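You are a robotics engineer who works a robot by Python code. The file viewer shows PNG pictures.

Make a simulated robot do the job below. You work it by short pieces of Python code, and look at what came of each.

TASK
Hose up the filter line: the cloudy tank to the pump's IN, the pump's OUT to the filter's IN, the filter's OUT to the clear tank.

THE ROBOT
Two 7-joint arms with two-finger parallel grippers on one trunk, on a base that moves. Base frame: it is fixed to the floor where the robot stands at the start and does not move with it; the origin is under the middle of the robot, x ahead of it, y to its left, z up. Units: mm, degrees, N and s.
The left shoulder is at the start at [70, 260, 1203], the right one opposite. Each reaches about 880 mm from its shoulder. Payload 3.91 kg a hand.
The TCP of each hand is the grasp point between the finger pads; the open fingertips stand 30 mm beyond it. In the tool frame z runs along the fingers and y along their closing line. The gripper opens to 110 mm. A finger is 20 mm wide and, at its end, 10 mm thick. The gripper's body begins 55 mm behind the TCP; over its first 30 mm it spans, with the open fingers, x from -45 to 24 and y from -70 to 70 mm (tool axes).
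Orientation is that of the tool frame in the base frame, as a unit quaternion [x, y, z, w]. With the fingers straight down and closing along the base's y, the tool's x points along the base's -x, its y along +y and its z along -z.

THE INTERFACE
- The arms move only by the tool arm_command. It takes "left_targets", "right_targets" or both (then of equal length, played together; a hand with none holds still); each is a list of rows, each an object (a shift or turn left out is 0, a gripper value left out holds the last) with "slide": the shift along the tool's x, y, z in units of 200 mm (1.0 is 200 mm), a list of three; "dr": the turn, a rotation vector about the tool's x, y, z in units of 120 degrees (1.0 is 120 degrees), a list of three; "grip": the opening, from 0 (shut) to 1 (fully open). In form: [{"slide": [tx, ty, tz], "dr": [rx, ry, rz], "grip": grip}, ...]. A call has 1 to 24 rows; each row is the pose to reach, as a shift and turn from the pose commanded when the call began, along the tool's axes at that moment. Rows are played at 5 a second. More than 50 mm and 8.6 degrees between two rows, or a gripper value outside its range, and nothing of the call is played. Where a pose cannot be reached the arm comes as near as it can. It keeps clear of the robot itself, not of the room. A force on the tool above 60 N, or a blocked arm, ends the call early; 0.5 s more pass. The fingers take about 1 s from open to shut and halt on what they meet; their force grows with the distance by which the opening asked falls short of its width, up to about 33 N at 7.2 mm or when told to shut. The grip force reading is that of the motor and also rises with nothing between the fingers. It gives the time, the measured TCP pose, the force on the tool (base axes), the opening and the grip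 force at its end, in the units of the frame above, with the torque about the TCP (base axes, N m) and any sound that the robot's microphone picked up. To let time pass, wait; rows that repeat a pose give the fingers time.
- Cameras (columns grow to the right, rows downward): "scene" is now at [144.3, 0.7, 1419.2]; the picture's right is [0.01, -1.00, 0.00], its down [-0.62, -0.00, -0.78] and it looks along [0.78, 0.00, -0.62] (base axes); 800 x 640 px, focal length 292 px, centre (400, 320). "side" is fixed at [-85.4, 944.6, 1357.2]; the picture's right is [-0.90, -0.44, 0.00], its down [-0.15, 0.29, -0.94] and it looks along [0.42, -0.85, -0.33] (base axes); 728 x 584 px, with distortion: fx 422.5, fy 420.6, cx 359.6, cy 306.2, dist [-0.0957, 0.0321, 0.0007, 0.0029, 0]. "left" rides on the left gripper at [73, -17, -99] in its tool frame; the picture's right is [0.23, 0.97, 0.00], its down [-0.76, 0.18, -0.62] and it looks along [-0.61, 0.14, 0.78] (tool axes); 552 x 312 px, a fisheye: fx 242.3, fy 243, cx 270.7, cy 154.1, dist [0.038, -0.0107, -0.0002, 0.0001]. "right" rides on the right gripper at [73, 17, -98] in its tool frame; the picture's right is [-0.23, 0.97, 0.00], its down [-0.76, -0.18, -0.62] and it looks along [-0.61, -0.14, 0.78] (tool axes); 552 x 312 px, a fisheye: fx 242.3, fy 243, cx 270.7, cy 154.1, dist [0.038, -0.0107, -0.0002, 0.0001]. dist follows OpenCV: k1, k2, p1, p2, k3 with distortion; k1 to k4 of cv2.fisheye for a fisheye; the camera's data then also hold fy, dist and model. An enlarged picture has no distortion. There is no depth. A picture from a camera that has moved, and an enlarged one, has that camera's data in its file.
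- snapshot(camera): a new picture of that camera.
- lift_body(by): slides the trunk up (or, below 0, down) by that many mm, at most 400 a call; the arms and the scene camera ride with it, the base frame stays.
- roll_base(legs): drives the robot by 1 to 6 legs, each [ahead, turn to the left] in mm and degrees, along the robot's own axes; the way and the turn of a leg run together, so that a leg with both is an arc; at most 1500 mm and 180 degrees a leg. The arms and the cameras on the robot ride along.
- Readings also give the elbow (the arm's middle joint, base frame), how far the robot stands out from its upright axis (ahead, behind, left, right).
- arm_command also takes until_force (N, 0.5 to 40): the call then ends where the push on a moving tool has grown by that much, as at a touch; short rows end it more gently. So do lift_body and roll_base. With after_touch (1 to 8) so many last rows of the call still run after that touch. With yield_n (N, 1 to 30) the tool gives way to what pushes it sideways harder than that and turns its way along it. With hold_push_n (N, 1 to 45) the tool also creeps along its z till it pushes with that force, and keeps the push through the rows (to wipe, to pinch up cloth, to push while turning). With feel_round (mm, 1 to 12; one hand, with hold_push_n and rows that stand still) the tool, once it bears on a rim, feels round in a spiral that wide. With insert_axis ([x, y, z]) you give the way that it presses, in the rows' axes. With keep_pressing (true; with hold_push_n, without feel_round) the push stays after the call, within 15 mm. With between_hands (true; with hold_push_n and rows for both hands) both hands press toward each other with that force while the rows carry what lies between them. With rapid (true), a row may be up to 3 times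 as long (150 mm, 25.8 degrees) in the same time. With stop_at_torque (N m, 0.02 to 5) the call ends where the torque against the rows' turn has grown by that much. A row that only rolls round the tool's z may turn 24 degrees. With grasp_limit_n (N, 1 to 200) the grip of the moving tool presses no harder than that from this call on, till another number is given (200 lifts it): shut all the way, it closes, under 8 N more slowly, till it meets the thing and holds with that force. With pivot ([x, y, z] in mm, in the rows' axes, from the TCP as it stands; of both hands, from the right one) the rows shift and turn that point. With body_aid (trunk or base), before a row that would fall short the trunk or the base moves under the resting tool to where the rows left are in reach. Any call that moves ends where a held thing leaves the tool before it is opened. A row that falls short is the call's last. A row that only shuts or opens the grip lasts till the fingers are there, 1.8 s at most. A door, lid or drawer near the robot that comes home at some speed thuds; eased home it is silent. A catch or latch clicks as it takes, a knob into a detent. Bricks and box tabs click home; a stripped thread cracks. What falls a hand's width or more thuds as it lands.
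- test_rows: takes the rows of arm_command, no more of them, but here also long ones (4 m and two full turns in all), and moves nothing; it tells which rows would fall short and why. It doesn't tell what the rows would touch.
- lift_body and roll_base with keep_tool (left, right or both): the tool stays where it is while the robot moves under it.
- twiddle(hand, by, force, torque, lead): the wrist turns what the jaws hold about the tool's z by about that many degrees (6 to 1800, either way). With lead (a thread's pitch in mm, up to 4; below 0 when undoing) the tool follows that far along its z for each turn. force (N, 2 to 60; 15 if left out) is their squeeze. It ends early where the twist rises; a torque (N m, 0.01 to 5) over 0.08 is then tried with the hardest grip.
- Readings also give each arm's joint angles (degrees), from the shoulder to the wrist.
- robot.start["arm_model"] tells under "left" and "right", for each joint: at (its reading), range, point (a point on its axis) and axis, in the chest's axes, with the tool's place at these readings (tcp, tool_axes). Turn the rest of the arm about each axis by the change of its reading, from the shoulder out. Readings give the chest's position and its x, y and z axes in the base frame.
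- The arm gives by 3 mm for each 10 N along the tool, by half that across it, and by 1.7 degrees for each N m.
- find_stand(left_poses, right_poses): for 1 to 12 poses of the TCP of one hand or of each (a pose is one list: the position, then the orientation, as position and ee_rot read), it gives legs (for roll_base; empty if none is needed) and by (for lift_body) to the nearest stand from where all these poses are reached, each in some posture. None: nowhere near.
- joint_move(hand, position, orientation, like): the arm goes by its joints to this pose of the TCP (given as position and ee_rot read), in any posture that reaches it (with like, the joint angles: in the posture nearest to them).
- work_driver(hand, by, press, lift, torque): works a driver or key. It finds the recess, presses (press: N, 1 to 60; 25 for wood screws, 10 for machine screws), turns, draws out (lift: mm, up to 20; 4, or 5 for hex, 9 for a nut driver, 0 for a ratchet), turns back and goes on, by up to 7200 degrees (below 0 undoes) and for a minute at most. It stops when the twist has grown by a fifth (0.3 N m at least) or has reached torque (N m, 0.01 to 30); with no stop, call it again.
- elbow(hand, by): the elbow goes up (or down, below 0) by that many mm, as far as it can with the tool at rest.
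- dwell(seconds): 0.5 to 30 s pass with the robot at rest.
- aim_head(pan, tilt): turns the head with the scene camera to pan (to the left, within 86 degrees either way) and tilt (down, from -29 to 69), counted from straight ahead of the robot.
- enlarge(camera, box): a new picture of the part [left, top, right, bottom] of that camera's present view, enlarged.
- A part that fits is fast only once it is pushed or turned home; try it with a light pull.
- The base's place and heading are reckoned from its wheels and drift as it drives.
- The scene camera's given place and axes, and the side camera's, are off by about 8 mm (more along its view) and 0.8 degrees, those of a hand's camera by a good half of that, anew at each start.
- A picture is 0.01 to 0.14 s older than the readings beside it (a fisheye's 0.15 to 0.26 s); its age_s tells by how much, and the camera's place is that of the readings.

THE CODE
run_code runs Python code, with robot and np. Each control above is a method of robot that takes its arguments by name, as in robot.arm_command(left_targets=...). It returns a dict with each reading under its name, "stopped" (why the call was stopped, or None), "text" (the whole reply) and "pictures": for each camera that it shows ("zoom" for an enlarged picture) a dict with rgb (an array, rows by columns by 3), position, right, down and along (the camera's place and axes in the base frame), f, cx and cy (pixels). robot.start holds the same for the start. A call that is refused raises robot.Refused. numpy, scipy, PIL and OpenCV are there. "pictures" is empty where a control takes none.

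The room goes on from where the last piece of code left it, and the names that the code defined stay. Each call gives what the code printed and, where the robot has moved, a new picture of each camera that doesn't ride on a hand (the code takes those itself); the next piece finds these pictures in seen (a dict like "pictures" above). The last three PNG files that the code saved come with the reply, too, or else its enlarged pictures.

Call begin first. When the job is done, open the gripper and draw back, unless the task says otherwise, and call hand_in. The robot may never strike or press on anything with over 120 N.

Request:
begin()

```text
The code runs in /workdir/runs/start0.
t: 0.0
left_position: [292.4, 445.8, 1183.1]
left_ee_rot: [0.0, 1.0, 0.0, -0.001]
left_ft_force: [-0.2, 0.0, 1.2]
left_wrist_torque: [0.02, 0.01, 0.01]
left_grip_width: 109.9
left_gripper_force: 0.0
left_joint angles: [10.3, 133.8, 8.3, 133.3, -68.7, 43.4, 141.1]
left_elbow: [54.4, 531.1, 1469.6]
right_position: [343.8, -177.3, 1255.6]
right_ee_rot: [0.0, 1.0, 0.001, -0.001]
right_ft_force: [-0.1, 0.1, -0.6]
right_wrist_torque: [0.01, -0.02, 0.0]
right_grip_width: 110.1
right_gripper_force: 0.0
right_joint angles: [143.9, 29.6, -90.3, 124.0, -83.6, 53.4, -172.5]
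right_elbow: [271.5, -420.7, 1484.6]
trunk travel left (down, up): [-713.0, 227.0]
robot x, y, heading: [-1.7, 1.1, 0.1]
stands out: [390.0, 284.0, 613.0, 481.0]
chest position: [0.9, 0.2, 1202.3]
chest axes: [[1.0, 0.0, -0.0001], [0.0, 1.0, -0.0001], [0.0001, 0.0001, 1.0]]
head pan, tilt: [0.3, 38.6]
at 0 s; pictures: scene, side
```

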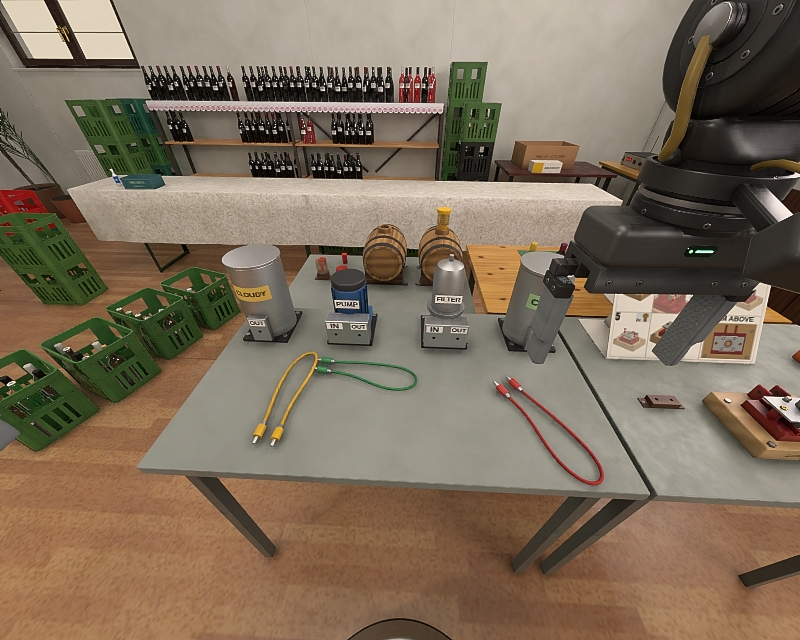

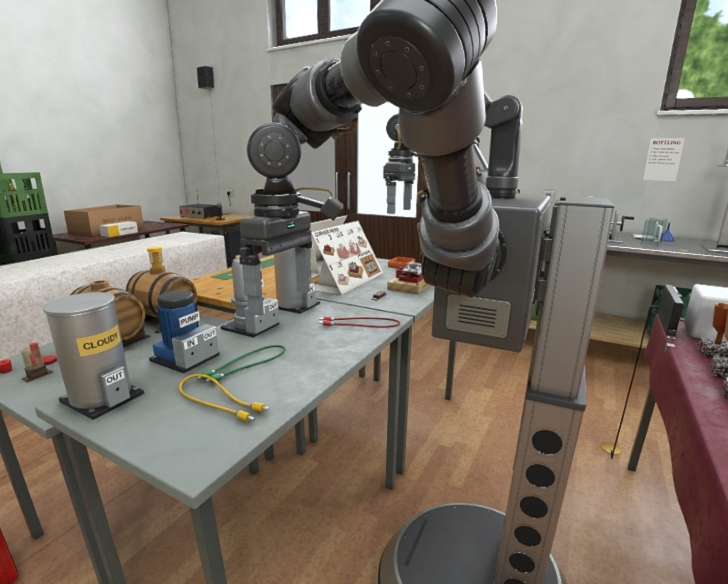

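```python
print(robot.start.keys())
print(robot.start['arm_model'])
for c,p in robot.start['pictures'].items():
    print(c,{k:v for k,v in p.items() if k!='rgb'})
robot.enlarge(camera='scene',box=[210,230,390,370])
robot.enlarge(camera='scene',box=[400,230,580,370])
robot.enlarge(camera='scene',box=[230,330,430,470])
```

```text
dict_keys(['stopped', 'text', 't', 'left_position', 'left_ee_rot', 'left_ft_force', 'left_wrist_torque', 'left_grip_width', 'left_gripper_force', 'left_joint angles', 'left_elbow', 'right_position', 'right_ee_rot', 'right_ft_force', 'right_wrist_torque', 'right_grip_width', 'right_gripper_force', 'right_joint angles', 'right_elbow', 'trunk travel left (down, up)', 'robot x, y, heading', 'stands out', 'chest position', 'chest axes', 'head pan, tilt', 'pictures', 'arm_model'])
{'left': {'at': [10.32, 133.84, 8.28, 133.3, -68.66, 43.43, 141.08], 'range': [[-66.0, 170.0], [-23.0, 147.0], [-147.0, 147.0], [2.0, 144.0], [-84.0, 84.0], [-115.0, 115.0], [-172.0, 172.0]], 'point': [[69.9, 187.7, 0.1], [69.9, 260.0, 0.1], [55.8, 341.9, 77.5], [52.5, 529.9, 266.6], [251.1, 412.4, 226.7], [292.5, 445.9, 170.4], [292.6, 445.9, 115.4]], 'axis': [[0.0, -1.0, -0.0001], [0.9838, 0.0, 0.1793], [0.1242, -0.7213, -0.6814], [0.2696, 0.6854, -0.6764], [-0.5645, -0.4565, -0.6877], [-0.6286, 0.7777, -0.0003], [-0.0004, 0.0001, 1.0]], 'slides': [False, False, False, False, False, False, False], 'tcp': [292.6, 445.9, -19.6], 'tool_axes': [[-1.0, -0.0004, -0.0004], [-0.0004, 1.0, -0.0001], [0.0004, -0.0001, -1.0]]}, 'right': {'at': [143.94, 29.64, -90.27, 124.0, -83.65, 53.44, -172.46], 'range': [[-66.0, 170.0], [-23.0, 147.0], [-147.0, 147.0], [2.0, 144.0], [-84.0, 84.0], [-115.0, 115.0], [-172.0, 172.0]], 'point': [[69.9, -187.9, 0.1], [69.9, -260.3, 0.1], [128.0, -316.4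, 79.8], [272.6, -420.5, 278.2], [281.2, -186.7, 288.4], [343.1, -178.5, 242.4], [343.2, -178.4, 187.4]], 'axis': [[0.0, -1.0, -0.0001], [0.8084, 0.0001, -0.5886], [0.5115, -0.4947, 0.7026], [-0.8071, 0.0041, 0.5905], [0.589, 0.0759, 0.8045], [-0.1306, 0.9914, 0.0021], [0.0019, 0.0023, -1.0]], 'slides': [False, False, False, False, False, False, False], 'tcp': [343.4, -178.1, 52.4], 'tool_axes': [[-1.0, 0.0007, -0.0019], [0.0007, 1.0, 0.0023], [0.0019, 0.0023, -1.0]]}}
scene {'position': array([1.4430e+02, 7.0000e-01, 1.4192e+03]), 'right': array([ 5.6e-03, -1.0e+00,  1.0e-04]), 'down': array([-0.6235, -0.0036, -0.7819]), 'along': array([ 0.7818,  0.0043, -0.6235]), 'f': 291.6, 'cx': 400.0, 'cy': 320.0, 'age_s': 0.048}
right {'position': array([ 271.5, -160.4, 1354. ]), 'right': array([0.2279, 0.9737, 0.0025]), 'down': array([ 0.7601, -0.1796,  0.6245]), 'along': array([ 0.6086, -0.1405, -0.781 ]), 'f': 242.3, 'cx': 270.7, 'cy': 154.1, 'fy': 243.0, 'dist': array([ 0.038 , -0.0107, -0.0002,  0.0001]), 'model': 'fisheye', 'age_s': 0.247}
left {'position': array([ 220.5,  430.7, 1280.3]), 'right': array([-0.2256,  0.9742, -0.001 ]), 'down': array([0.7618, 0.1771, 0.6231]), 'along': array([ 0.6072,  0.1399, -0.7821]), 'f': 242.3, 'cx': 270.7, 'cy': 154.1, 'fy': 243.0, 'dist': array([ 0.038 , -0.0107, -0.0002,  0.0001]), 'model': 'fisheye', 'age_s': 0.217}
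side {'position': array([ -85.4,  944.6, 1357.2]), 'right': array([-0.8967, -0.4427,  0.    ]), 'down': array([-0.1453,  0.2943, -0.9446]), 'along': array([ 0.4182, -0.847 , -0.3282]), 'f': 422.5, 'cx': 359.6, 'cy': 306.2, 'fy': 420.6, 'dist': array([-0.0957,  0.0321,  0.0007,  0.0029,  0.    ]), 'model': 'radial', 'age_s': 0.047}
at 0 s; pictures: 002_zoom.png, 003_zoom.png, 004_zoom.png
```

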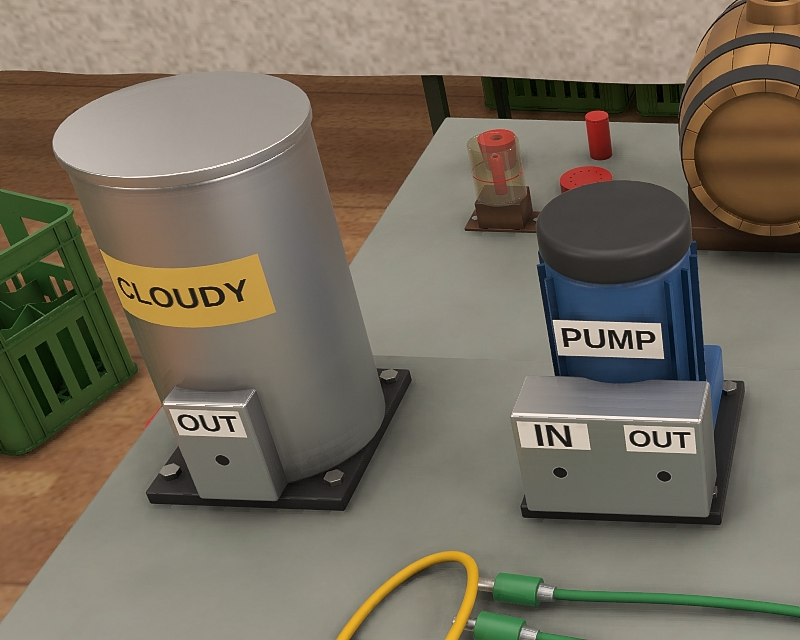

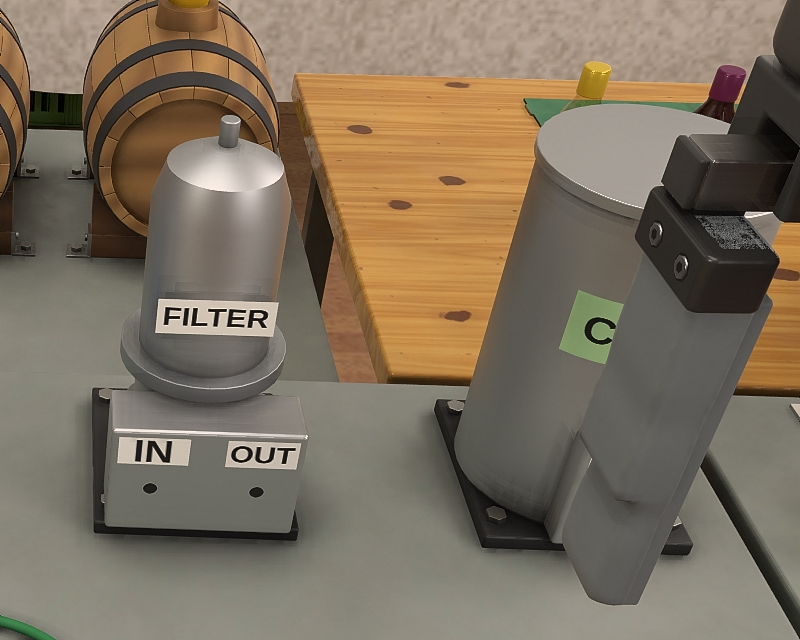

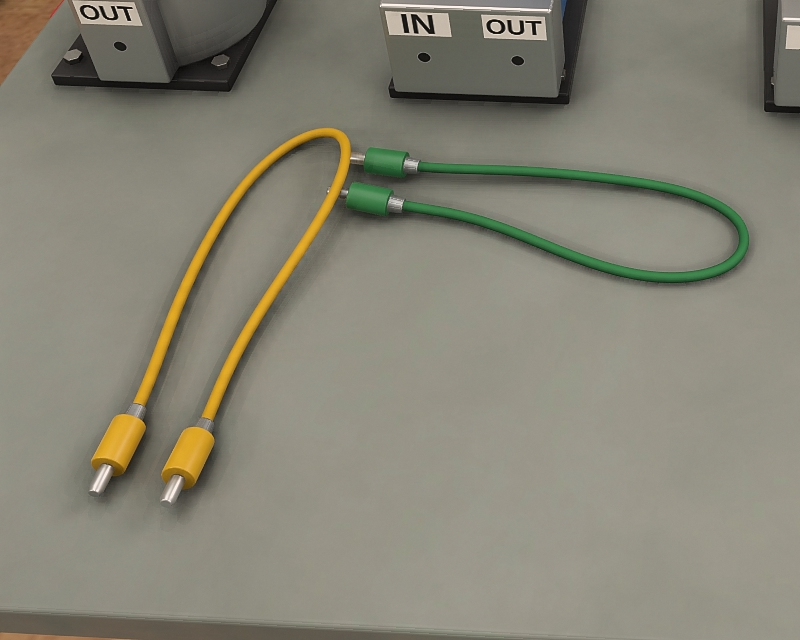

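```python
import cv2
from scipy.spatial.transform import Rotation as Rot
from PIL import Image, ImageDraw
np.set_printoptions(precision=2,suppress=True,linewidth=160)
def Kof(p): return np.array([[p['f'],0,p['cx']],[0,p.get('fy',p['f']),p['cy']],[0,0,1.]])
def ray(p,u,v):
    pt=np.array([[[u,v]]],float)
    if p.get('model')=='fisheye':
        x,y=cv2.fisheye.undistortPoints(pt,Kof(p),np.array(p['dist'],float))[0,0]
    elif p.get('dist') is not None:
        x,y=cv2.undistortPoints(pt,Kof(p),np.array(p['dist'],float))[0,0]
    else:
        x,y=(u-p['cx'])/p['f'],(v-p['cy'])/p.get('fy',p['f'])
    d=x*np.array(p['right'])+y*np.array(p['down'])+np.array(p['along'])
    return np.array(p['position'],float),d/np.linalg.norm(d)
def proj(p,X):
    X=np.array(X,float)-p['position']
    c=np.array([X@p['right'],X@p['down'],X@p['along']])
    if p.get('model')=='fisheye':
        return cv2.fisheye.projectPoints(c.reshape(1,1,3),np.zeros(3),np.zeros(3),Kof(p),np.array(p['dist'],float))[0][0,0]
    d=np.array(p['dist'],float) if p.get('dist') is not None else np.zeros(5)
    return cv2.projectPoints(c.reshape(1,1,3),np.zeros(3),np.zeros(3),Kof(p),d)[0][0,0]
def onz(p,u,v,z):
    o,d=ray(p,u,v); return o+d*(z-o[2])/d[2]
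def onx(p,u,v,x):
    o,d=ray(p,u,v); return o+d*(x-o[0])/d[0]
def tri(*rays):
    A=np.zeros((3,3));b=np.zeros(3)
    for o,d in rays:
        M=np.eye(3)-np.outer(d,d);A+=M;b+=M@o
    X=np.linalg.solve(A,b)
    return X,[float(np.linalg.norm(np.cross(X-o,d))) for o,d in rays]
S0=robot.start['pictures']['scene'];D0=robot.start['pictures']['side']
print('corner',tri(ray(S0,138,466),ray(D0,196,499)))
za=robot.enlarge(camera='side',box=[20,270,240,440])['pictures']['zoom']
zb=robot.enlarge(camera='side',box=[200,240,420,400])['pictures']['zoom']
print({k:v for k,v in za.items() if k!='rgb'},za['rgb'].shape)
```

```text
corner (array([432.02, 558.39, 791.08]), [0.21998339471805337, 0.2199833947181896])
{'position': array([ -85.4,  944.6, 1357.2]), 'right': array([-0.9 , -0.44,  0.  ]), 'down': array([-0.15,  0.29, -0.94]), 'along': array([ 0.42, -0.85, -0.33]), 'f': 1268.3, 'cx': 1090.9, 'cy': 133.9, 'age_s': 0.047} (581, 728, 3)
at 0 s; pictures: 005_zoom.png, 006_zoom.png
```

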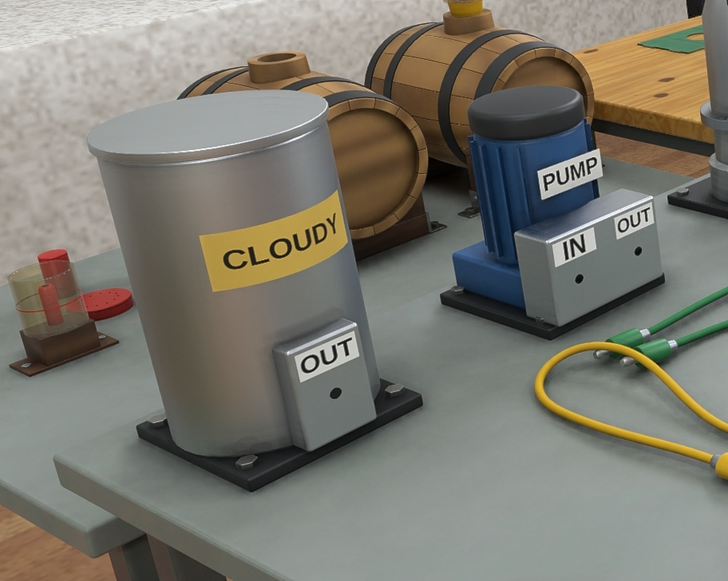

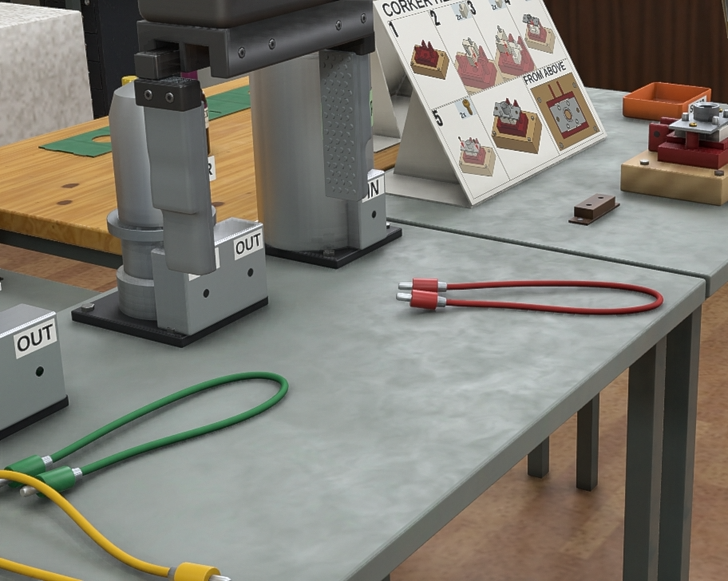

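```python
def Z(c,box): return robot.enlarge(camera=c,box=box)['pictures']['zoom']
s1=Z('scene',[210,230,390,370]);s2=Z('scene',[400,230,580,370]);s3=Z('scene',[230,330,430,470])
print('cloudy',tri(ray(s1,222,460),ray(za,335,393)))
print('pin',tri(ray(s1,560,472),ray(za,579,279)))
print('pout',tri(ray(s1,664,476),ray(za,638,251)))
print('fin',tri(ray(s2,150,488),ray(zb,206,293)))
print('fout',tri(ray(s2,256,492),ray(zb,250,272)))
print('g1',tri(ray(s3,386,162),ray(za,625,342)))
print('g2',tri(ray(s3,369,199),ray(za,651,353)))
print('y1',tri(ray(s3,118,444),ray(D0,243,415)))
print('y2',tri(ray(s3,188,456),ray(D0,259,406)))
print('r1',tri(ray(S0,502,390),ray(zb,424,300)))
print('r2',tri(ray(S0,515,384),ray(zb,425,287)))
print('cloudybase',tri(ray(s1,148,501),ray(za,251,490)),tri(ray(s1,345,510),ray(za,422,405)))
print('clear', onz(zb,374,214,832))
s4=Z('scene',[470,350,630,500])
```

```text
cloudy (array([816.11, 431.22, 842.76]), [4.801716712895798, 4.801716712895982])
pin (array([807.61, 198.52, 841.08]), [5.251913970535235, 5.251913970535233])
pout (array([804.77, 127.65, 840.86]), [5.657662451529309, 5.657662451529404])
fin (array([796.07, -94.99, 839.94]), [6.42223512875262, 6.422235128752958])
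fout (array([ 793.13, -165.48,  839.89]), [6.846405243260984, 6.846405243261215])
g1 (array([735.65, 218.64, 802.82]), [5.395541514981589, 5.395541514981645])
g2 (array([699.97, 223.31, 802.89]), [5.320225336789486, 5.320225336789538])
y1 (array([512.47, 327.46, 804.33]), [5.85620342674967, 5.856203426749743])
y2 (array([502.51, 282.86, 807.02]), [4.747808648179286, 4.747808648179263])
r1 (array([ 634.64, -262.65,  802.14]), [6.511020170954522, 6.511020170954583])
r2 (array([ 657.67, -304.35,  798.94]), [6.829850624439655, 6.829850624439842])
cloudybase (array([824.44, 501.03, 796.21]), [4.439878770508767, 4.439878770509023]) (array([821.52, 360.81, 792.14]), [5.322721941494973, 5.322721941494908])
clear [ 809.19 -427.92  832.  ]
at 0 s; pictures: 008_zoom.png, 009_zoom.png, 010_zoom.png
```

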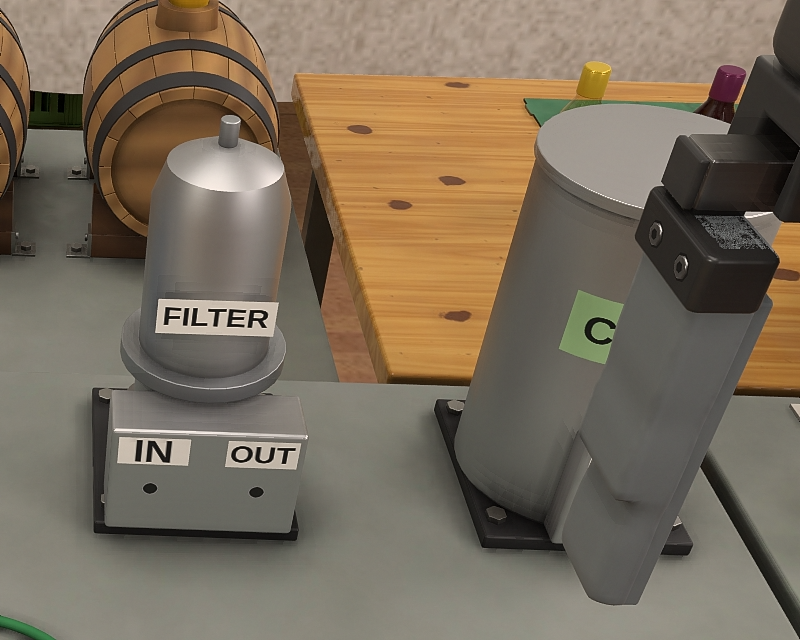

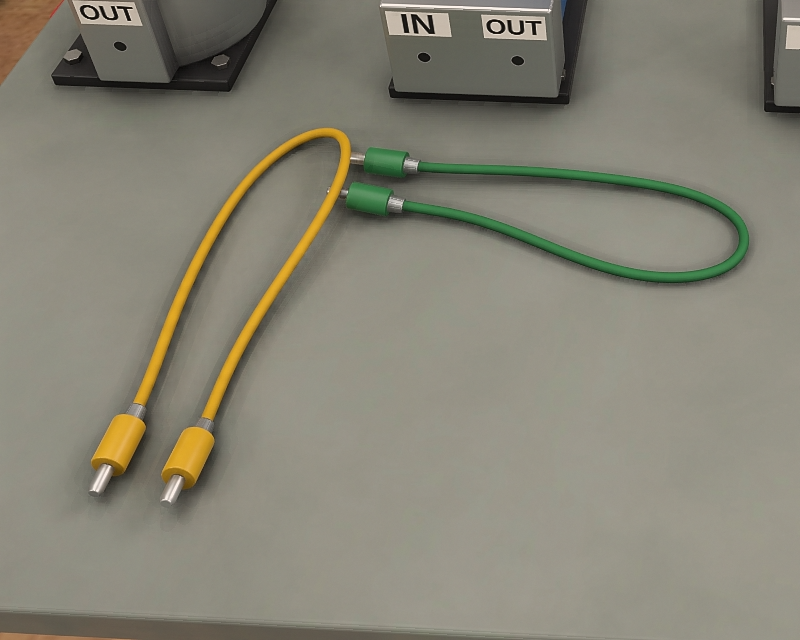

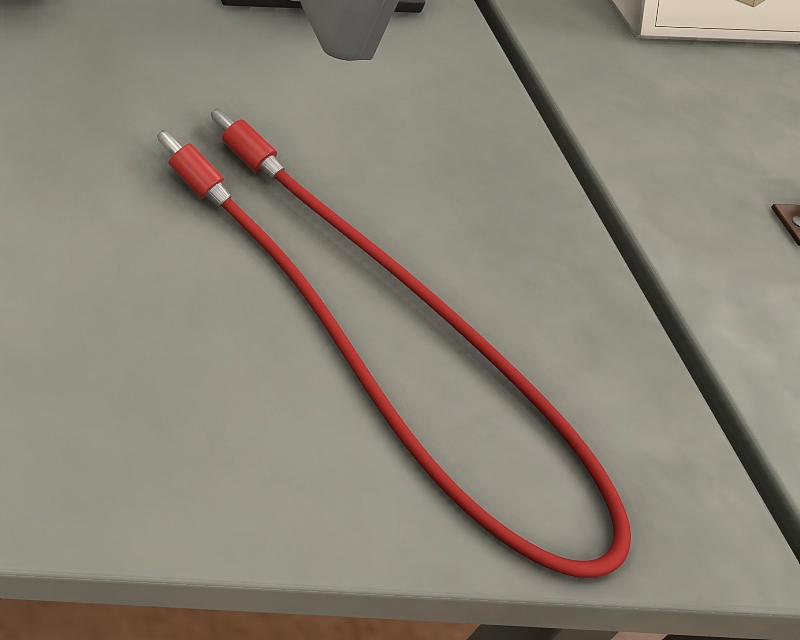

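```python
from scipy.optimize import least_squares
AM=robot.start['arm_model']
last=robot.start
def fk(hand,q,st=None,full=False):
    st=st or last
    m=AM[hand];R=np.eye(3);t=np.zeros(3);pts=[]
    for i in range(7):
        ax=np.array(m['axis'][i]);ax=ax/np.linalg.norm(ax);p=np.array(m['point'][i])
        pts.append(R@p+t)
        Ri=Rot.from_rotvec(ax*np.radians(q[i]-m['at'][i])).as_matrix()
        t=R@(p-Ri@p)+t;R=R@Ri
    C=np.array(st['chest axes']).T;c=np.array(st['chest position'])
    P=C@(R@np.array(m['tcp'])+t)+c;RR=C@R@np.array(m['tool_axes']).T
    if full: return P,RR,np.array([C@x+c for x in pts])
    return P,RR
def ik(hand,P,R,q0,st=None,w=0.02):
    rg=np.array(AM[hand]['range']);mid=rg.mean(1);half=(rg[:,1]-rg[:,0])/2
    def f(q):
        p,r=fk(hand,q,st)
        return np.r_[p-P,5*np.degrees(Rot.from_matrix(r@R.T).as_rotvec()),0.5*((q-mid)/half)**4]
    s=least_squares(f,np.clip(q0,rg[:,0]+.1,rg[:,1]-.1),bounds=(rg[:,0],rg[:,1]),max_nfev=60)
    return s.x,np.linalg.norm(s.fun[:6]),np.min(np.minimum(s.x-rg[:,0],rg[:,1]-s.x))
def TR(psi,tau):
    p,t=np.radians([psi,tau]);a=np.array([np.cos(p),np.sin(p),0]);u=np.array([0,0,1.])
    z=np.sin(t)*a-np.cos(t)*u;x=-np.cos(t)*a-np.sin(t)*u
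    return np.c_[x,np.cross(z,x),z]
rng=np.random.default_rng(0)
def iks(hand,P,R,st=None,n=6):
    rg=np.array(AM[hand]['range']);out=[]
    for k in range(n):
        q0=np.array(last[hand+'_joint angles']) if k==0 else rg[:,0]+(rg[:,1]-rg[:,0])*rng.uniform(.15,.85,7)
        q,e,m=ik(hand,np.array(P,float),R,q0,st)
        if e<2: out.append((round(m),q.round()))
    out.sort(key=lambda x:-x[0]);return out
import time
t0=time.time()
for dx,dz in [(0,0),(120,0),(120,-100)]:
    st={'chest axes':np.eye(3),'chest position':[dx,0,1202+dz]}
    print(dx,dz)
    for h,P,psi in [('left',[780,431,862],0),('left',[775,128,862],0),('left',[520,327,823],175),('left',[735,210,823],90),('right',[770,-395,862],0),('right',[770,-95,862],0),('right',[630,-270,823],30)]:
        o=iks(h,P,TR(psi,30),st,4);print(h,P,psi,o[:2])
print(time.time()-t0)
```

```text
0 0
left [780, 431, 862] 0 [(25, array([ 68.,   2.,  46.,  31.,  43., -52., -76.])), (24, array([ 80.,  26., -94.,  26., -48.,   3.,  93.]))]
left [775, 128, 862] 0 [(26, array([ 64.,   3., -40.,  40., -46., -57.,  75.])), (23, array([ 57.,  -0., -25.,  47., -30., -68.,  51.]))]
left [520, 327, 823] 175 [(7, array([  91.,   16., -140.,   60.,  -73.,   44.,  -58.])), (7, array([  91.,   16., -140.,   60.,  -73.,   44.,  -58.]))]
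left [735, 210, 823] 90 []
right [770, -395, 862] 0 [(29, array([ 65.,  26., -38.,  37., -55., -39.,  65.]))]
right [770, -95, 862] 0 [(16, array([ 52.,  -7., -20.,  49.,  -3., -73.,  24.]))]
right [630, -270, 823] 30 [(35, array([ 69.,  43., -85.,  88., -49., -19.,  93.]))]
120 0
left [780, 431, 862] 0 [(13, array([ 50.,  43., -33.,  75., -71., -40.,  90.])), (8, array([  69.,  -12.,   71.,   73.,   76.,  -48., -137.]))]
left [775, 128, 862] 0 [(21, array([ 34.,  -2., -14.,  87., -29., -92.,  43.])), (16, array([ 78.,  18., -90.,  81., -68., -36., 146.]))]
left [520, 327, 823] 175 [(15, array([  94.,   34., -130.,   98.,  -69.,   23.,  -36.])), (15, array([  94.,   34., -130.,   98.,  -69.,   23.,  -36.]))]
left [735, 210, 823] 90 []
right [770, -395, 862] 0 [(23, array([ 34.,   1.,  31.,  88., -37., -92.,   6.])), (20, array([ 61.,  48., -60.,  83., -64., -32., 107.]))]
right [770, -95, 862] 0 [(20, array([ 37.,  -3., -16.,  84., -49., -92.,  65.])), (20, array([ 37.,  -3., -36.,  84.,  45., -92.,  -9.]))]
right [630, -270, 823] 30 [(29, array([ 62.,  54., -83., 115., -50., -32., 104.])), (7, array([ 99., -14., 140., 114.,  61., -34., 141.]))]
120 -100
left [780, 431, 862] 0 [(24, array([ 93.,  53., -97.,  85., -60., -13., 120.])), (22, array([ 91.,  53., -94.,  85., -62., -14., 119.]))]
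left [775, 128, 862] 0 [(12, array([  98.,   17., -104.,   88.,  -69.,  -21.,  160.])), (11, array([ 94.,  18., -98.,  87., -73., -24., 158.]))]
left [520, 327, 823] 175 [(13, array([ 109.,   35., -133.,  107.,  -71.,   33.,  -32.])), (13, array([ 109.,   35., -133.,  107.,  -71.,   33.,  -32.]))]
left [735, 210, 823] 90 [(5, array([ 103.,   -6., -142.,   64.,  -76.,   23., -118.]))]
right [770, -395, 862] 0 [(14, array([ 84.,  51., -80.,  89., -70., -22., 122.])), (7, array([  40.,   10.,    4.,   95.,   33., -108.,  -38.]))]
right [770, -95, 862] 0 [(9, array([  40.,   -8.,  -16.,   93.,  -16., -106.,   32.])), (9, array([  97.,   12., -103.,   86.,  -70.,  -21.,  163.]))]
right [630, -270, 823] 30 [(21, array([ 81.,  56., -88., 123., -63., -24., 121.])), (17, array([ 76.,  55., -80., 123., -67., -25., 120.]))]
21.059803247451782
at 0 s; pictures: none, as the robot has not moved
```

```python
def upd(r):
    global last
    if 'left_position' in r: last=r
    return r
def pose(h,r=None):
    r=r or last
    return np.array(r[h+'_position'],float),Rot.from_quat(r[h+'_ee_rot']).as_matrix()
CMD={h:pose(h) for h in('left','right')}
def rep(h,r=None):
    r=r or last
    p,R=pose(h,r)
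    print(h,'t',r['t'],'stop',r['stopped'],'p',p,'z',R[:,2],'y',R[:,1],'F',r[h+'_ft_force'],'w',r[h+'_grip_width'],'gf',r[h+'_gripper_force'],'q',np.round(r[h+'_joint angles']))
    for l in r['text'].split('\n'):
        if any(k in l.lower() for k in('sound','short','click','thud','heard','note','felt','sank')): print('   >>',l)
def mkrows(h,wps,step=35,astep=7,grip=None,hold=0,base=None):
    p0,R0=base or CMD[h];rows=[];pa,Ra=p0,R0
    for P,R in wps:
        P=np.array(P,float);R=Ra if R is None else R
        rv=Rot.from_matrix(Ra.T@R).as_rotvec()
        n=max(1,int(np.ceil(max(np.linalg.norm(P-pa)/step,np.degrees(np.linalg.norm(rv))/astep))))
        for i in range(1,n+1):
            rows.append((pa+(P-pa)*i/n,Ra@Rot.from_rotvec(rv*i/n).as_matrix()))
        pa,Ra=P,R
    rows+= [rows[-1]]*hold
    return rows
def enc(base,rows,grip=None):
    p0,R0=base;out=[]
    for P,R in rows:
        d={'slide':[float(x) for x in R0.T@(P-p0)/200],'dr':[float(x) for x in np.degrees(Rot.from_matrix(R0.T@R).as_rotvec())/120]}
        if grip is not None: d['grip']=float(grip/110)
        out.append(d)
    return out
def path(h,wps,step=35,astep=7,grip=None,hold=0,quiet=False,test=False,**kw):
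    CMD[h]=pose(h) if kw.pop('sync',True) else CMD[h]
    rows=mkrows(h,wps,step,astep,hold=hold)
    if test:
        k=max(1,int(np.ceil(len(rows)/24)));rr=rows[::-1][::k][::-1]
        r=robot.test_rows(**{h+'_targets':enc(CMD[h],rr)});print(r['text']);return r
    while rows:
        ch,rows=rows[:24],rows[24:]
        r=upd(robot.arm_command(**{h+'_targets':enc(CMD[h],ch,grip)},**kw))
        CMD[h]=ch[-1]
        if r['stopped']:
            CMD[h]=pose(h);break
        e=np.linalg.norm(pose(h)[0]-ch[-1][0])
        if rows and e>12: print('fell short',e);break
    if not quiet: rep(h)
    return r
def move(h,P,R=None,**kw): return path(h,[(P,R)],**kw)
def snap(c,save=None,sc=2):
    p=robot.snapshot(camera=c)['pictures'][c]
    if save: Image.fromarray(p['rgb']).resize((p['rgb'].shape[1]*sc,p['rgb'].shape[0]*sc),Image.LANCZOS).save(save+'.png')
    return p
r=upd(robot.roll_base(legs=[[70,0]]));print(r['text'])
move('left',[520,330,1000],TR(0,10),test=True)
move('right',[540,-280,1000],TR(0,10),test=True)
```

```text
t: 1.5
left_position: [366.7, 446.7, 1181.2]
left_ee_rot: [-0.001, 1.0, 0.0, -0.003]
left_ft_force: [-0.4, -0.3, 0.1]
left_wrist_torque: [-0.01, 0.05, -0.03]
left_grip_width: 109.9
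left_gripper_force: 0.1
left_joint angles: [10.3, 133.8, 8.3, 133.3, -68.7, 43.4, 141.1]
left_elbow: [121.2, 528.7, 1468.1]
right_position: [418.9, -177.6, 1253.8]
right_ee_rot: [0.0, 1.0, 0.001, -0.001]
right_ft_force: [0.3, 0.0, 0.0]
right_wrist_torque: [-0.01, 0.06, 0.04]
right_grip_width: 110.1
right_gripper_force: 0.0
right_joint angles: [143.9, 29.6, -90.3, 124.0, -83.7, 53.4, -172.5]
right_elbow: [341.5, -420.7, 1482.5]
trunk travel left (down, up): [-713.0, 227.0]
robot x, y, heading: [71.8, 0.9, 0.2]
stands out: [396.0, 284.0, 613.0, 481.0]
chest position: [75.4, 0.1, 1201.5]
chest axes: [[1.0, 0.0003, -0.0039], [-0.0003, 1.0, -0.0002], [0.0039, 0.0002, 1.0]]
head pan, tilt: [0.3, 38.6]
every row is in reach
right hand would fall short: row 5, 6, 7, 8, 9 (row 5: joint 5, 7 at its end (1 is at the shoulder); short by 34.0 mm and 1.0 degrees; another posture of the arm reaches the last pose; with body_aid the robot looks for a place from which the rows are in reach)
at 1 s; pictures: scene, side
```

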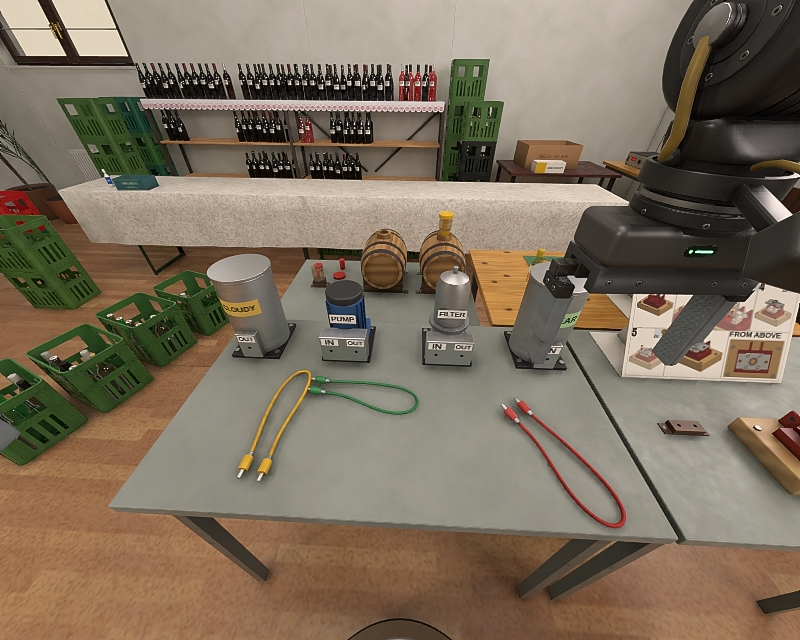

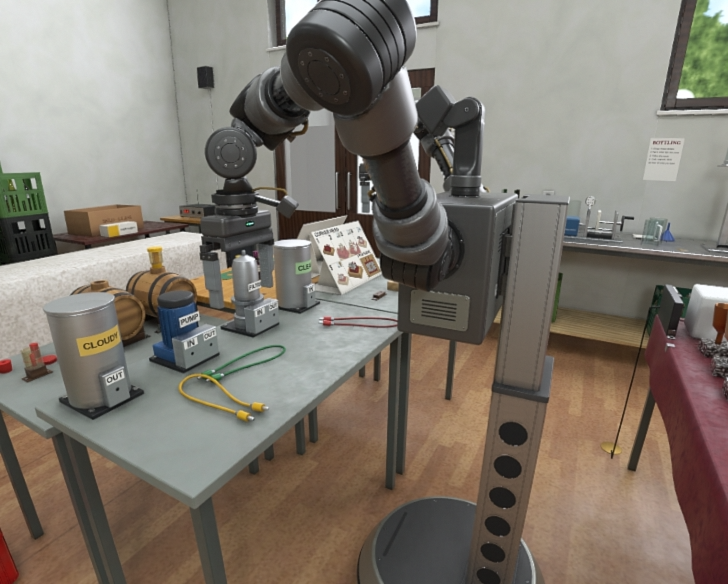

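```python
def jm(h,P,R,like=None):
    kw={} if like is None else {'like':[float(x) for x in like]}
    r=upd(robot.joint_move(hand=h,position=[float(x) for x in P],orientation=[float(x) for x in Rot.from_matrix(R).as_quat()],**kw));CMD[h]=pose(h);rep(h);return r
q,e,m=ik('right',np.array([520,-400,1080.]),TR(0,10),np.array([75,60,-80,115,-55,-22,110.]));print(q,e,m)
jm('right',[520,-400,1080],TR(0,10),q)
move('left',[560,330,980],TR(0,10))
L1=snap('left','L1');R1=snap('right','R1')
```

```text
[ 140.43   57.45 -129.21  124.15  -75.3    14.67  151.38] 0.0014193072191133454 8.704861843951846
right t 7.8 stop None p [ 520.4 -400.  1080.1] z [ 0.18  0.   -0.98] y [0. 1. 0.] F [-0.5, -0.2, 0.1] w 110.1 gf 0.0 q [ 139.   58. -128.  123.  -76.   14.  151.]
left t 10.2 stop None p [558.8 329.8 979.4] z [ 0.17  0.   -0.99] y [-0.  1.  0.] F [-0.4, -0.5, -0.1] w 109.9 gf 0.1 q [-52. 141.  37. 121. -50.   3. 162.]
at 10 s; pictures: scene, side, L1.png, R1.png
```

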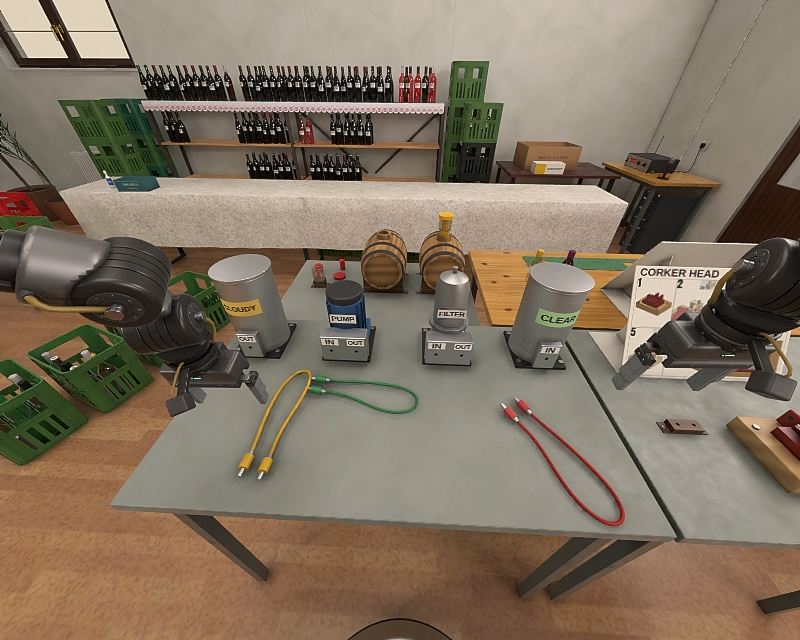

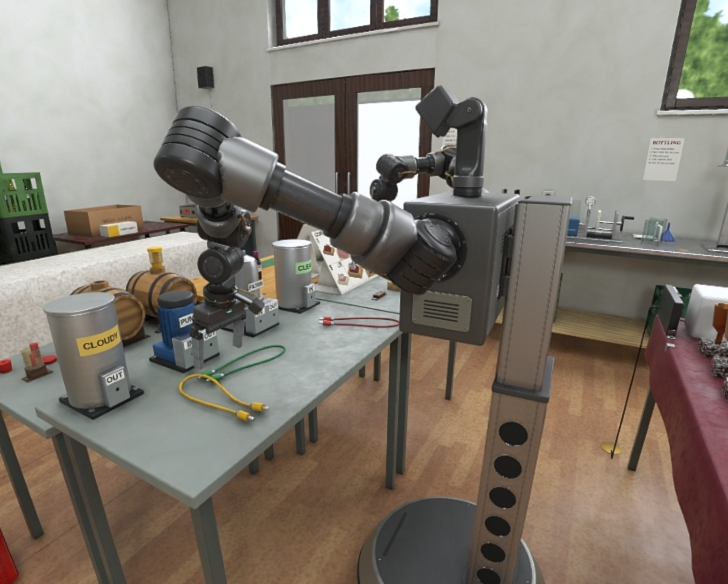

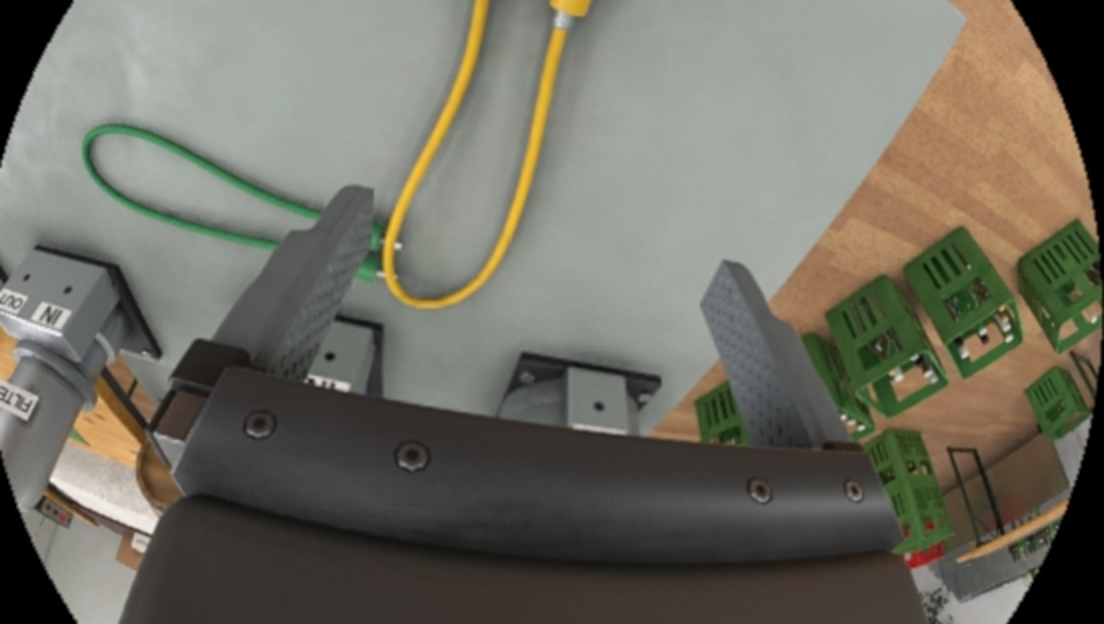

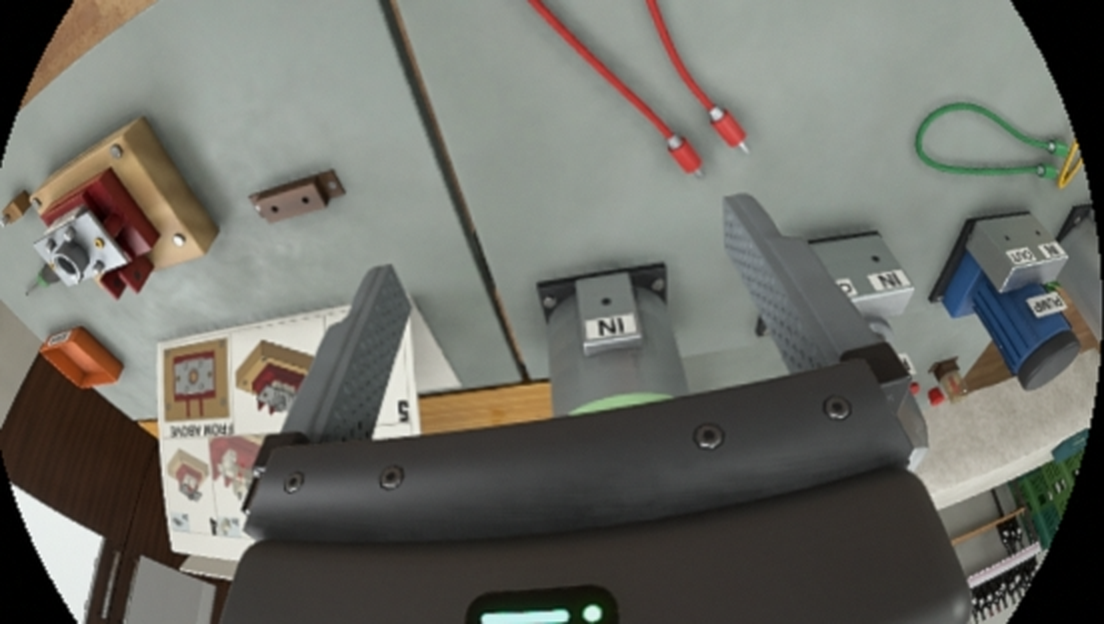

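```python
move('left',[520,380,1100],TR(0,20))
def ikn(hand,P,R,q0,wq=0.01,st=None):
    rg=np.array(AM[hand]['range']);q0=np.array(q0,float);mid=rg.mean(1);half=(rg[:,1]-rg[:,0])/2
    def f(q):
        p,r=fk(hand,q,st)
        return np.r_[p-P,5*np.degrees(Rot.from_matrix(r@R.T).as_rotvec()),wq*(q-q0),0.5*((q-mid)/half)**4]
    s=least_squares(f,np.clip(q0,rg[:,0]+.1,rg[:,1]-.1),bounds=(rg[:,0],rg[:,1]),max_nfev=60)
    return s.x,np.linalg.norm(s.fun[:6]),np.min(np.minimum(s.x-rg[:,0],rg[:,1]-s.x))
q,e,m=ikn('left',np.array([600,380,1050.]),TR(0,25),[90,55,-90,110,-60,-15,120]);print(q,e,m)
jm('left',[600,380,1050],TR(0,25),q)
PORT={'C':[816,431,842],'PI':[807,198,841],'PO':[805,128,841],'FI':[796,-95,840],'FO':[793,-165,840],'K':[790,-400,840]}
PORT={k:np.array(v,float) for k,v in PORT.items()}
def campose(c):
    return snap(c)
def look(c,X,hw=30,p=None):
    p=p or snap(c);H,W=p['rgb'].shape[:2]
    u,v=proj(p,X);hh=hw*H/W
    u=np.clip(u,hw,W-hw);v=np.clip(v,hh,H-hh)
    return Z(c,[int(u-hw),int(v-hh),int(u+hw),int(v+hh)])
L2=snap('left','L2')
z=look('left',PORT['C'],46,L2);print({k:v for k,v in z.items() if k!='rgb'},z['rgb'].shape,proj(z,PORT['C']));Image.fromarray(z['rgb']).save('z.png')
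```

```text
left t 11.5 stop None p [ 518.9  379.9 1099.4] z [ 0.34 -0.   -0.94] y [ 0.  1. -0.] F [-0.1, 0.6, 0.2] w 109.9 gf 0.1 q [-26. 128.  34. 131. -59.   8. 159.]
[ 114.97   58.08 -105.1   118.21  -76.61   -7.09  149.29] 0.003382339373080261 7.393598414399094
left t 16.6 stop None p [ 600.7  379.6 1049.8] z [ 0.42 -0.   -0.91] y [0. 1. 0.] F [0.0, 0.5, 0.3] w 109.9 gf 0.1 q [ 115.   58. -105.  118.  -77.   -7.  149.]
{'position': array([ 491.8,  364.1, 1108.8]), 'right': array([-0.2 ,  0.97, -0.09]), 'down': array([0.43, 0.17, 0.89]), 'along': array([ 0.88,  0.14, -0.45]), 'f': 1391.7, 'cx': 194.7, 'cy': 573.5, 'age_s': 0.223} (552, 552, 3) [276.15 283.8 ]
at 17 s; pictures: scene, side, L2.png, z.png
```

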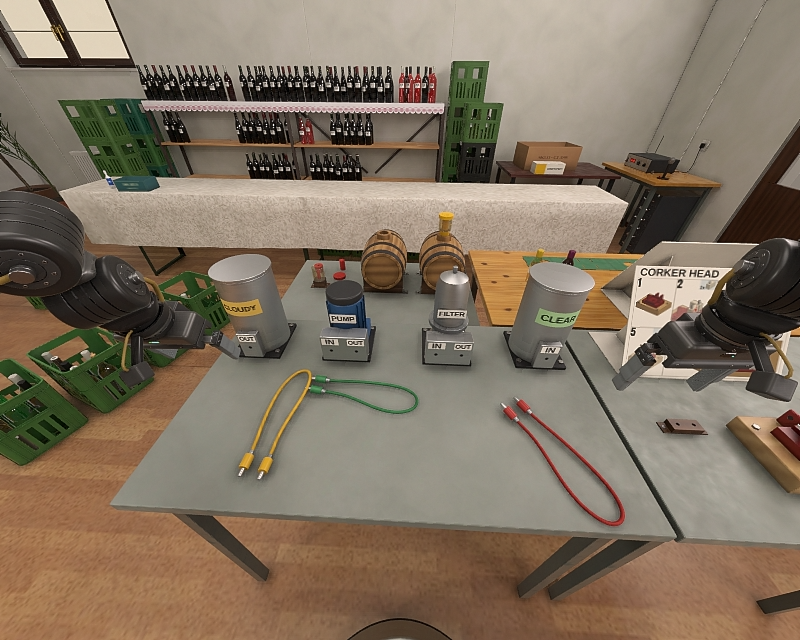

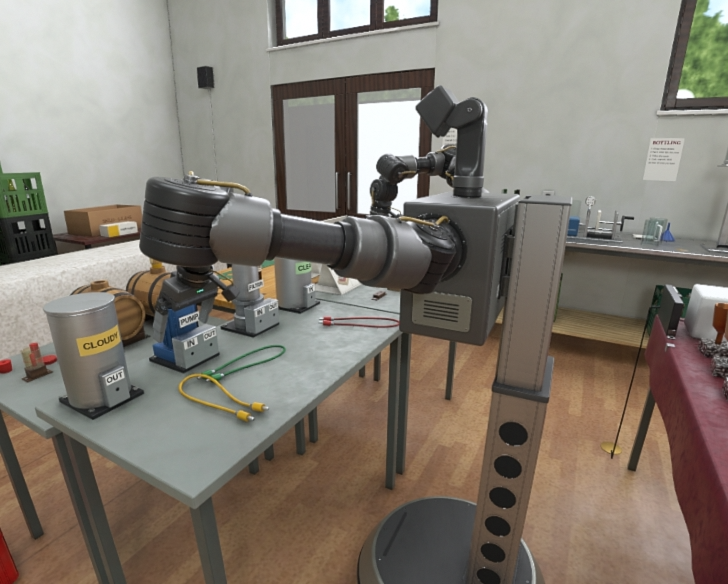

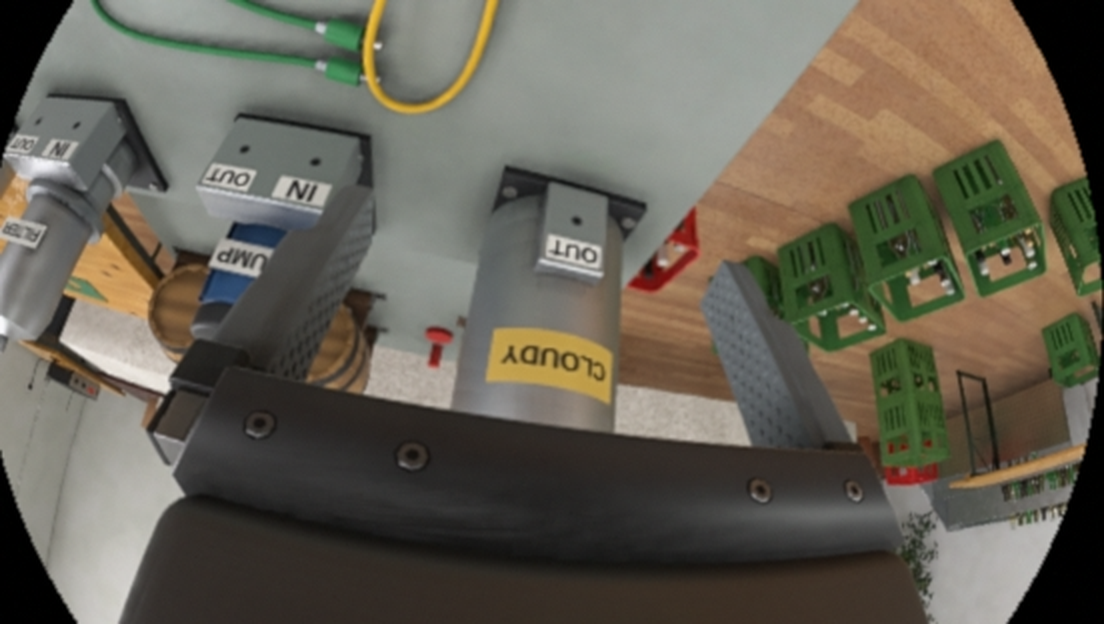

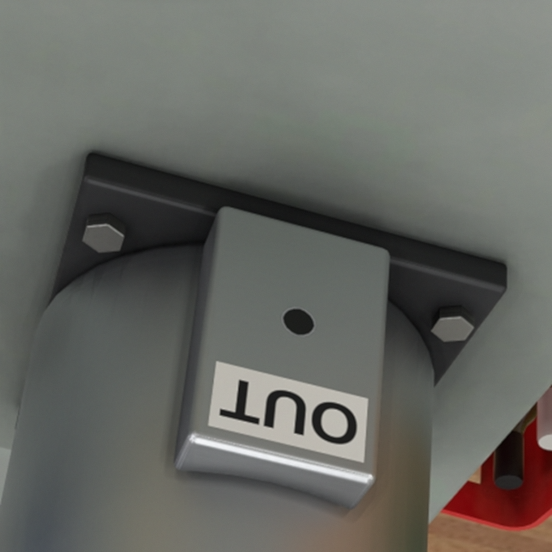

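```python
from scipy import ndimage as ndi
def findhole(z,X,maxd=20,dia=9.5):
    g=z['rgb'].astype(float).mean(2);g=ndi.gaussian_filter(g,1)
    u,v=proj(z,X);dist=np.linalg.norm(X-z['position']);s=z['f']/((X-z['position'])@z['along'])
    best=None
    for th in (45,60,75):
        lab,n=ndi.label(g<th)
        for i,sl in enumerate(ndi.find_objects(lab)):
            m=(lab[sl]==i+1);A=m.sum()/s**2
            if not 20<A<130: continue
            ys,xs=np.nonzero(m);c=np.array([xs.mean()+sl[1].start,ys.mean()+sl[0].start])
            ev=np.linalg.eigvalsh(np.cov(xs,ys));fill=m.sum()/(4*np.pi*np.sqrt(ev[0]*ev[1]))
            d=np.linalg.norm(c-[u,v])/s
            if fill>0.96 and d<maxd and ev[0]/ev[1]>0.15:
                if best is None or d<best[1]+0.5: best=(c,d,4*np.sqrt(ev[1])/s)
    return best
OBS={'left':[],'right':[]}
def sight(h,keys,maxd=20):
    p=snap(h);P,R=pose(h);out=[]
    for k in keys:
        u,v=proj(p,PORT[k])
        if not(30<u<520 and 10<v<215): continue
        z=look(h,PORT[k],46,p);b=findhole(z,PORT[k],maxd)
        if b is None: out.append((k,None));continue
        o,d=ray(z,*b[0]);OBS[h].append((k,o,d,P,R,np.array([p['right'],p['down'],p['along']]).T))
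        out.append((k,round(b[1],1),round(b[2],1)))
    print(out)
ks=['C','PI','PO','FI','FO']
sight('left',ks)
for P,psi,tau in [([700,430,900],0,30),([730,430,870],0,35),([700,350,900],20,30),([680,300,930],-15,20),([720,190,900],0,30),([735,150,875],0,35),([700,160,960],0,10),([680,60,920],-20,25),([700,-70,900],-10,30)]:
    r=move('left',P,TR(psi,tau),hold=2);sight('left',ks)
snap('left','L3')
```

```text
[('C', np.float64(13.0), np.float64(9.2)), ('PI', np.float64(10.8), np.float64(10.4)), ('PO', np.float64(8.7), np.float64(10.8)), ('FI', np.float64(8.0), np.float64(13.2))]
left t 18.7 stop None p [698.8 432.6 899.3] z [ 0.5   0.   -0.87] y [-0.  1.  0.] F [-0.8, -0.4, -0.7] w 109.9 gf 0.1 q [  95.   55. -113.   92.  -47.  -16.  124.]
[('C', np.float64(9.4), np.float64(9.5)), ('PI', np.float64(10.4), np.float64(12.2))]
left t 19.9 stop None p [731.4 428.8 869. ] z [ 0.57  0.   -0.82] y [-0.  1. -0.] F [-0.3, 0.2, -0.6] w 109.9 gf 0.1 q [  89.   52. -112.   86.  -38.  -18.  120.]
[('C', np.float64(9.6), np.float64(9.5)), ('PI', np.float64(10.5), np.float64(12.7))]
left t 21.4 stop None p [698.8 350.9 901.8] z [ 0.47  0.17 -0.86] y [-0.34  0.94  0.  ] F [0.7, 0.8, -0.3] w 109.9 gf 0.0 q [  95.   41. -109.   96.  -65.  -27.  162.]
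[('C', np.float64(9.3), np.float64(9.4)), ('PI', np.float64(9.4), np.float64(13.8))]
left t 23.0 stop None p [679.9 298.1 929.9] z [ 0.33 -0.09 -0.94] y [ 0.26  0.97 -0.  ] F [-0.5, 0.2, 0.4] w 109.9 gf 0.1 q [  98.   42. -107.   97.  -62.   -8.  129.]
[('C', None), ('PI', np.float64(7.1), np.float64(9.9)), ('PO', None), ('FI', np.float64(10.0), np.float64(11.9))]
left t 24.5 stop None p [720.3 187.8 901.1] z [ 0.5   0.   -0.86] y [-0.01  1.   -0.  ] F [-0.1, -0.7, 0.4] w 109.9 gf 0.1 q [  93.   25. -106.   92.  -62.  -26.  154.]
[('C', np.float64(12.0), np.float64(10.1)), ('PI', np.float64(12.4), np.float64(9.7)), ('PO', np.float64(10.9), np.float64(10.2))]
left t 25.6 stop None p [734.6 153.1 874.6] z [ 0.57 -0.01 -0.82] y [ 0.01  1.   -0.  ] F [0.1, 1.1, 0.1] w 109.9 gf 0.1 q [  90.   20. -108.   88.  -57.  -32.  153.]
[('C', np.float64(12.5), np.float64(10.0)), ('PI', np.float64(13.7), np.float64(9.6)), ('PO', np.float64(12.8), np.float64(9.8))]
left t 27.0 stop None p [699.6 158.4 960.6] z [ 0.18  0.01 -0.98] y [-0.01  1.    0.01] F [0.5, -0.3, -0.3] w 109.9 gf 0.0 q [ 102.   16. -106.   79.  -75.    4.  154.]
[('C', np.float64(8.9), np.float64(10.4)), ('PI', np.float64(9.4), np.float64(9.6)), ('PO', np.float64(8.2), np.float64(9.8)), ('FI', np.float64(6.7), np.float64(12.8)), ('FO', None)]
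left t 28.5 stop None p [679.   60.2 918.6] z [ 0.4  -0.15 -0.91] y [ 0.34  0.94 -0.  ] F [-0.2, 0.3, -0.4] w 109.9 gf 0.0 q [  98.   13. -108.   92.  -60.  -15.  148.]
[('PI', np.float64(12.5), np.float64(11.1)), ('PO', None), ('FI', None), ('FO', None)]
left t 30.1 stop None p [700.1 -71.9 900. ] z [ 0.49 -0.09 -0.87] y [0.18 0.98 0.  ] F [-0.2, -0.6, 0.5] w 109.9 gf 0.0 q [  93.   -9. -108.   69.  -63.  -18.  158.]
[('PI', np.float64(13.4), np.float64(11.2)), ('PO', np.float64(12.8), np.float64(10.8)), ('FI', np.float64(12.8), np.float64(9.6)), ('FO', np.float64(12.1), np.float64(9.9))]
at 30 s; pictures: scene, side, L3.png
```

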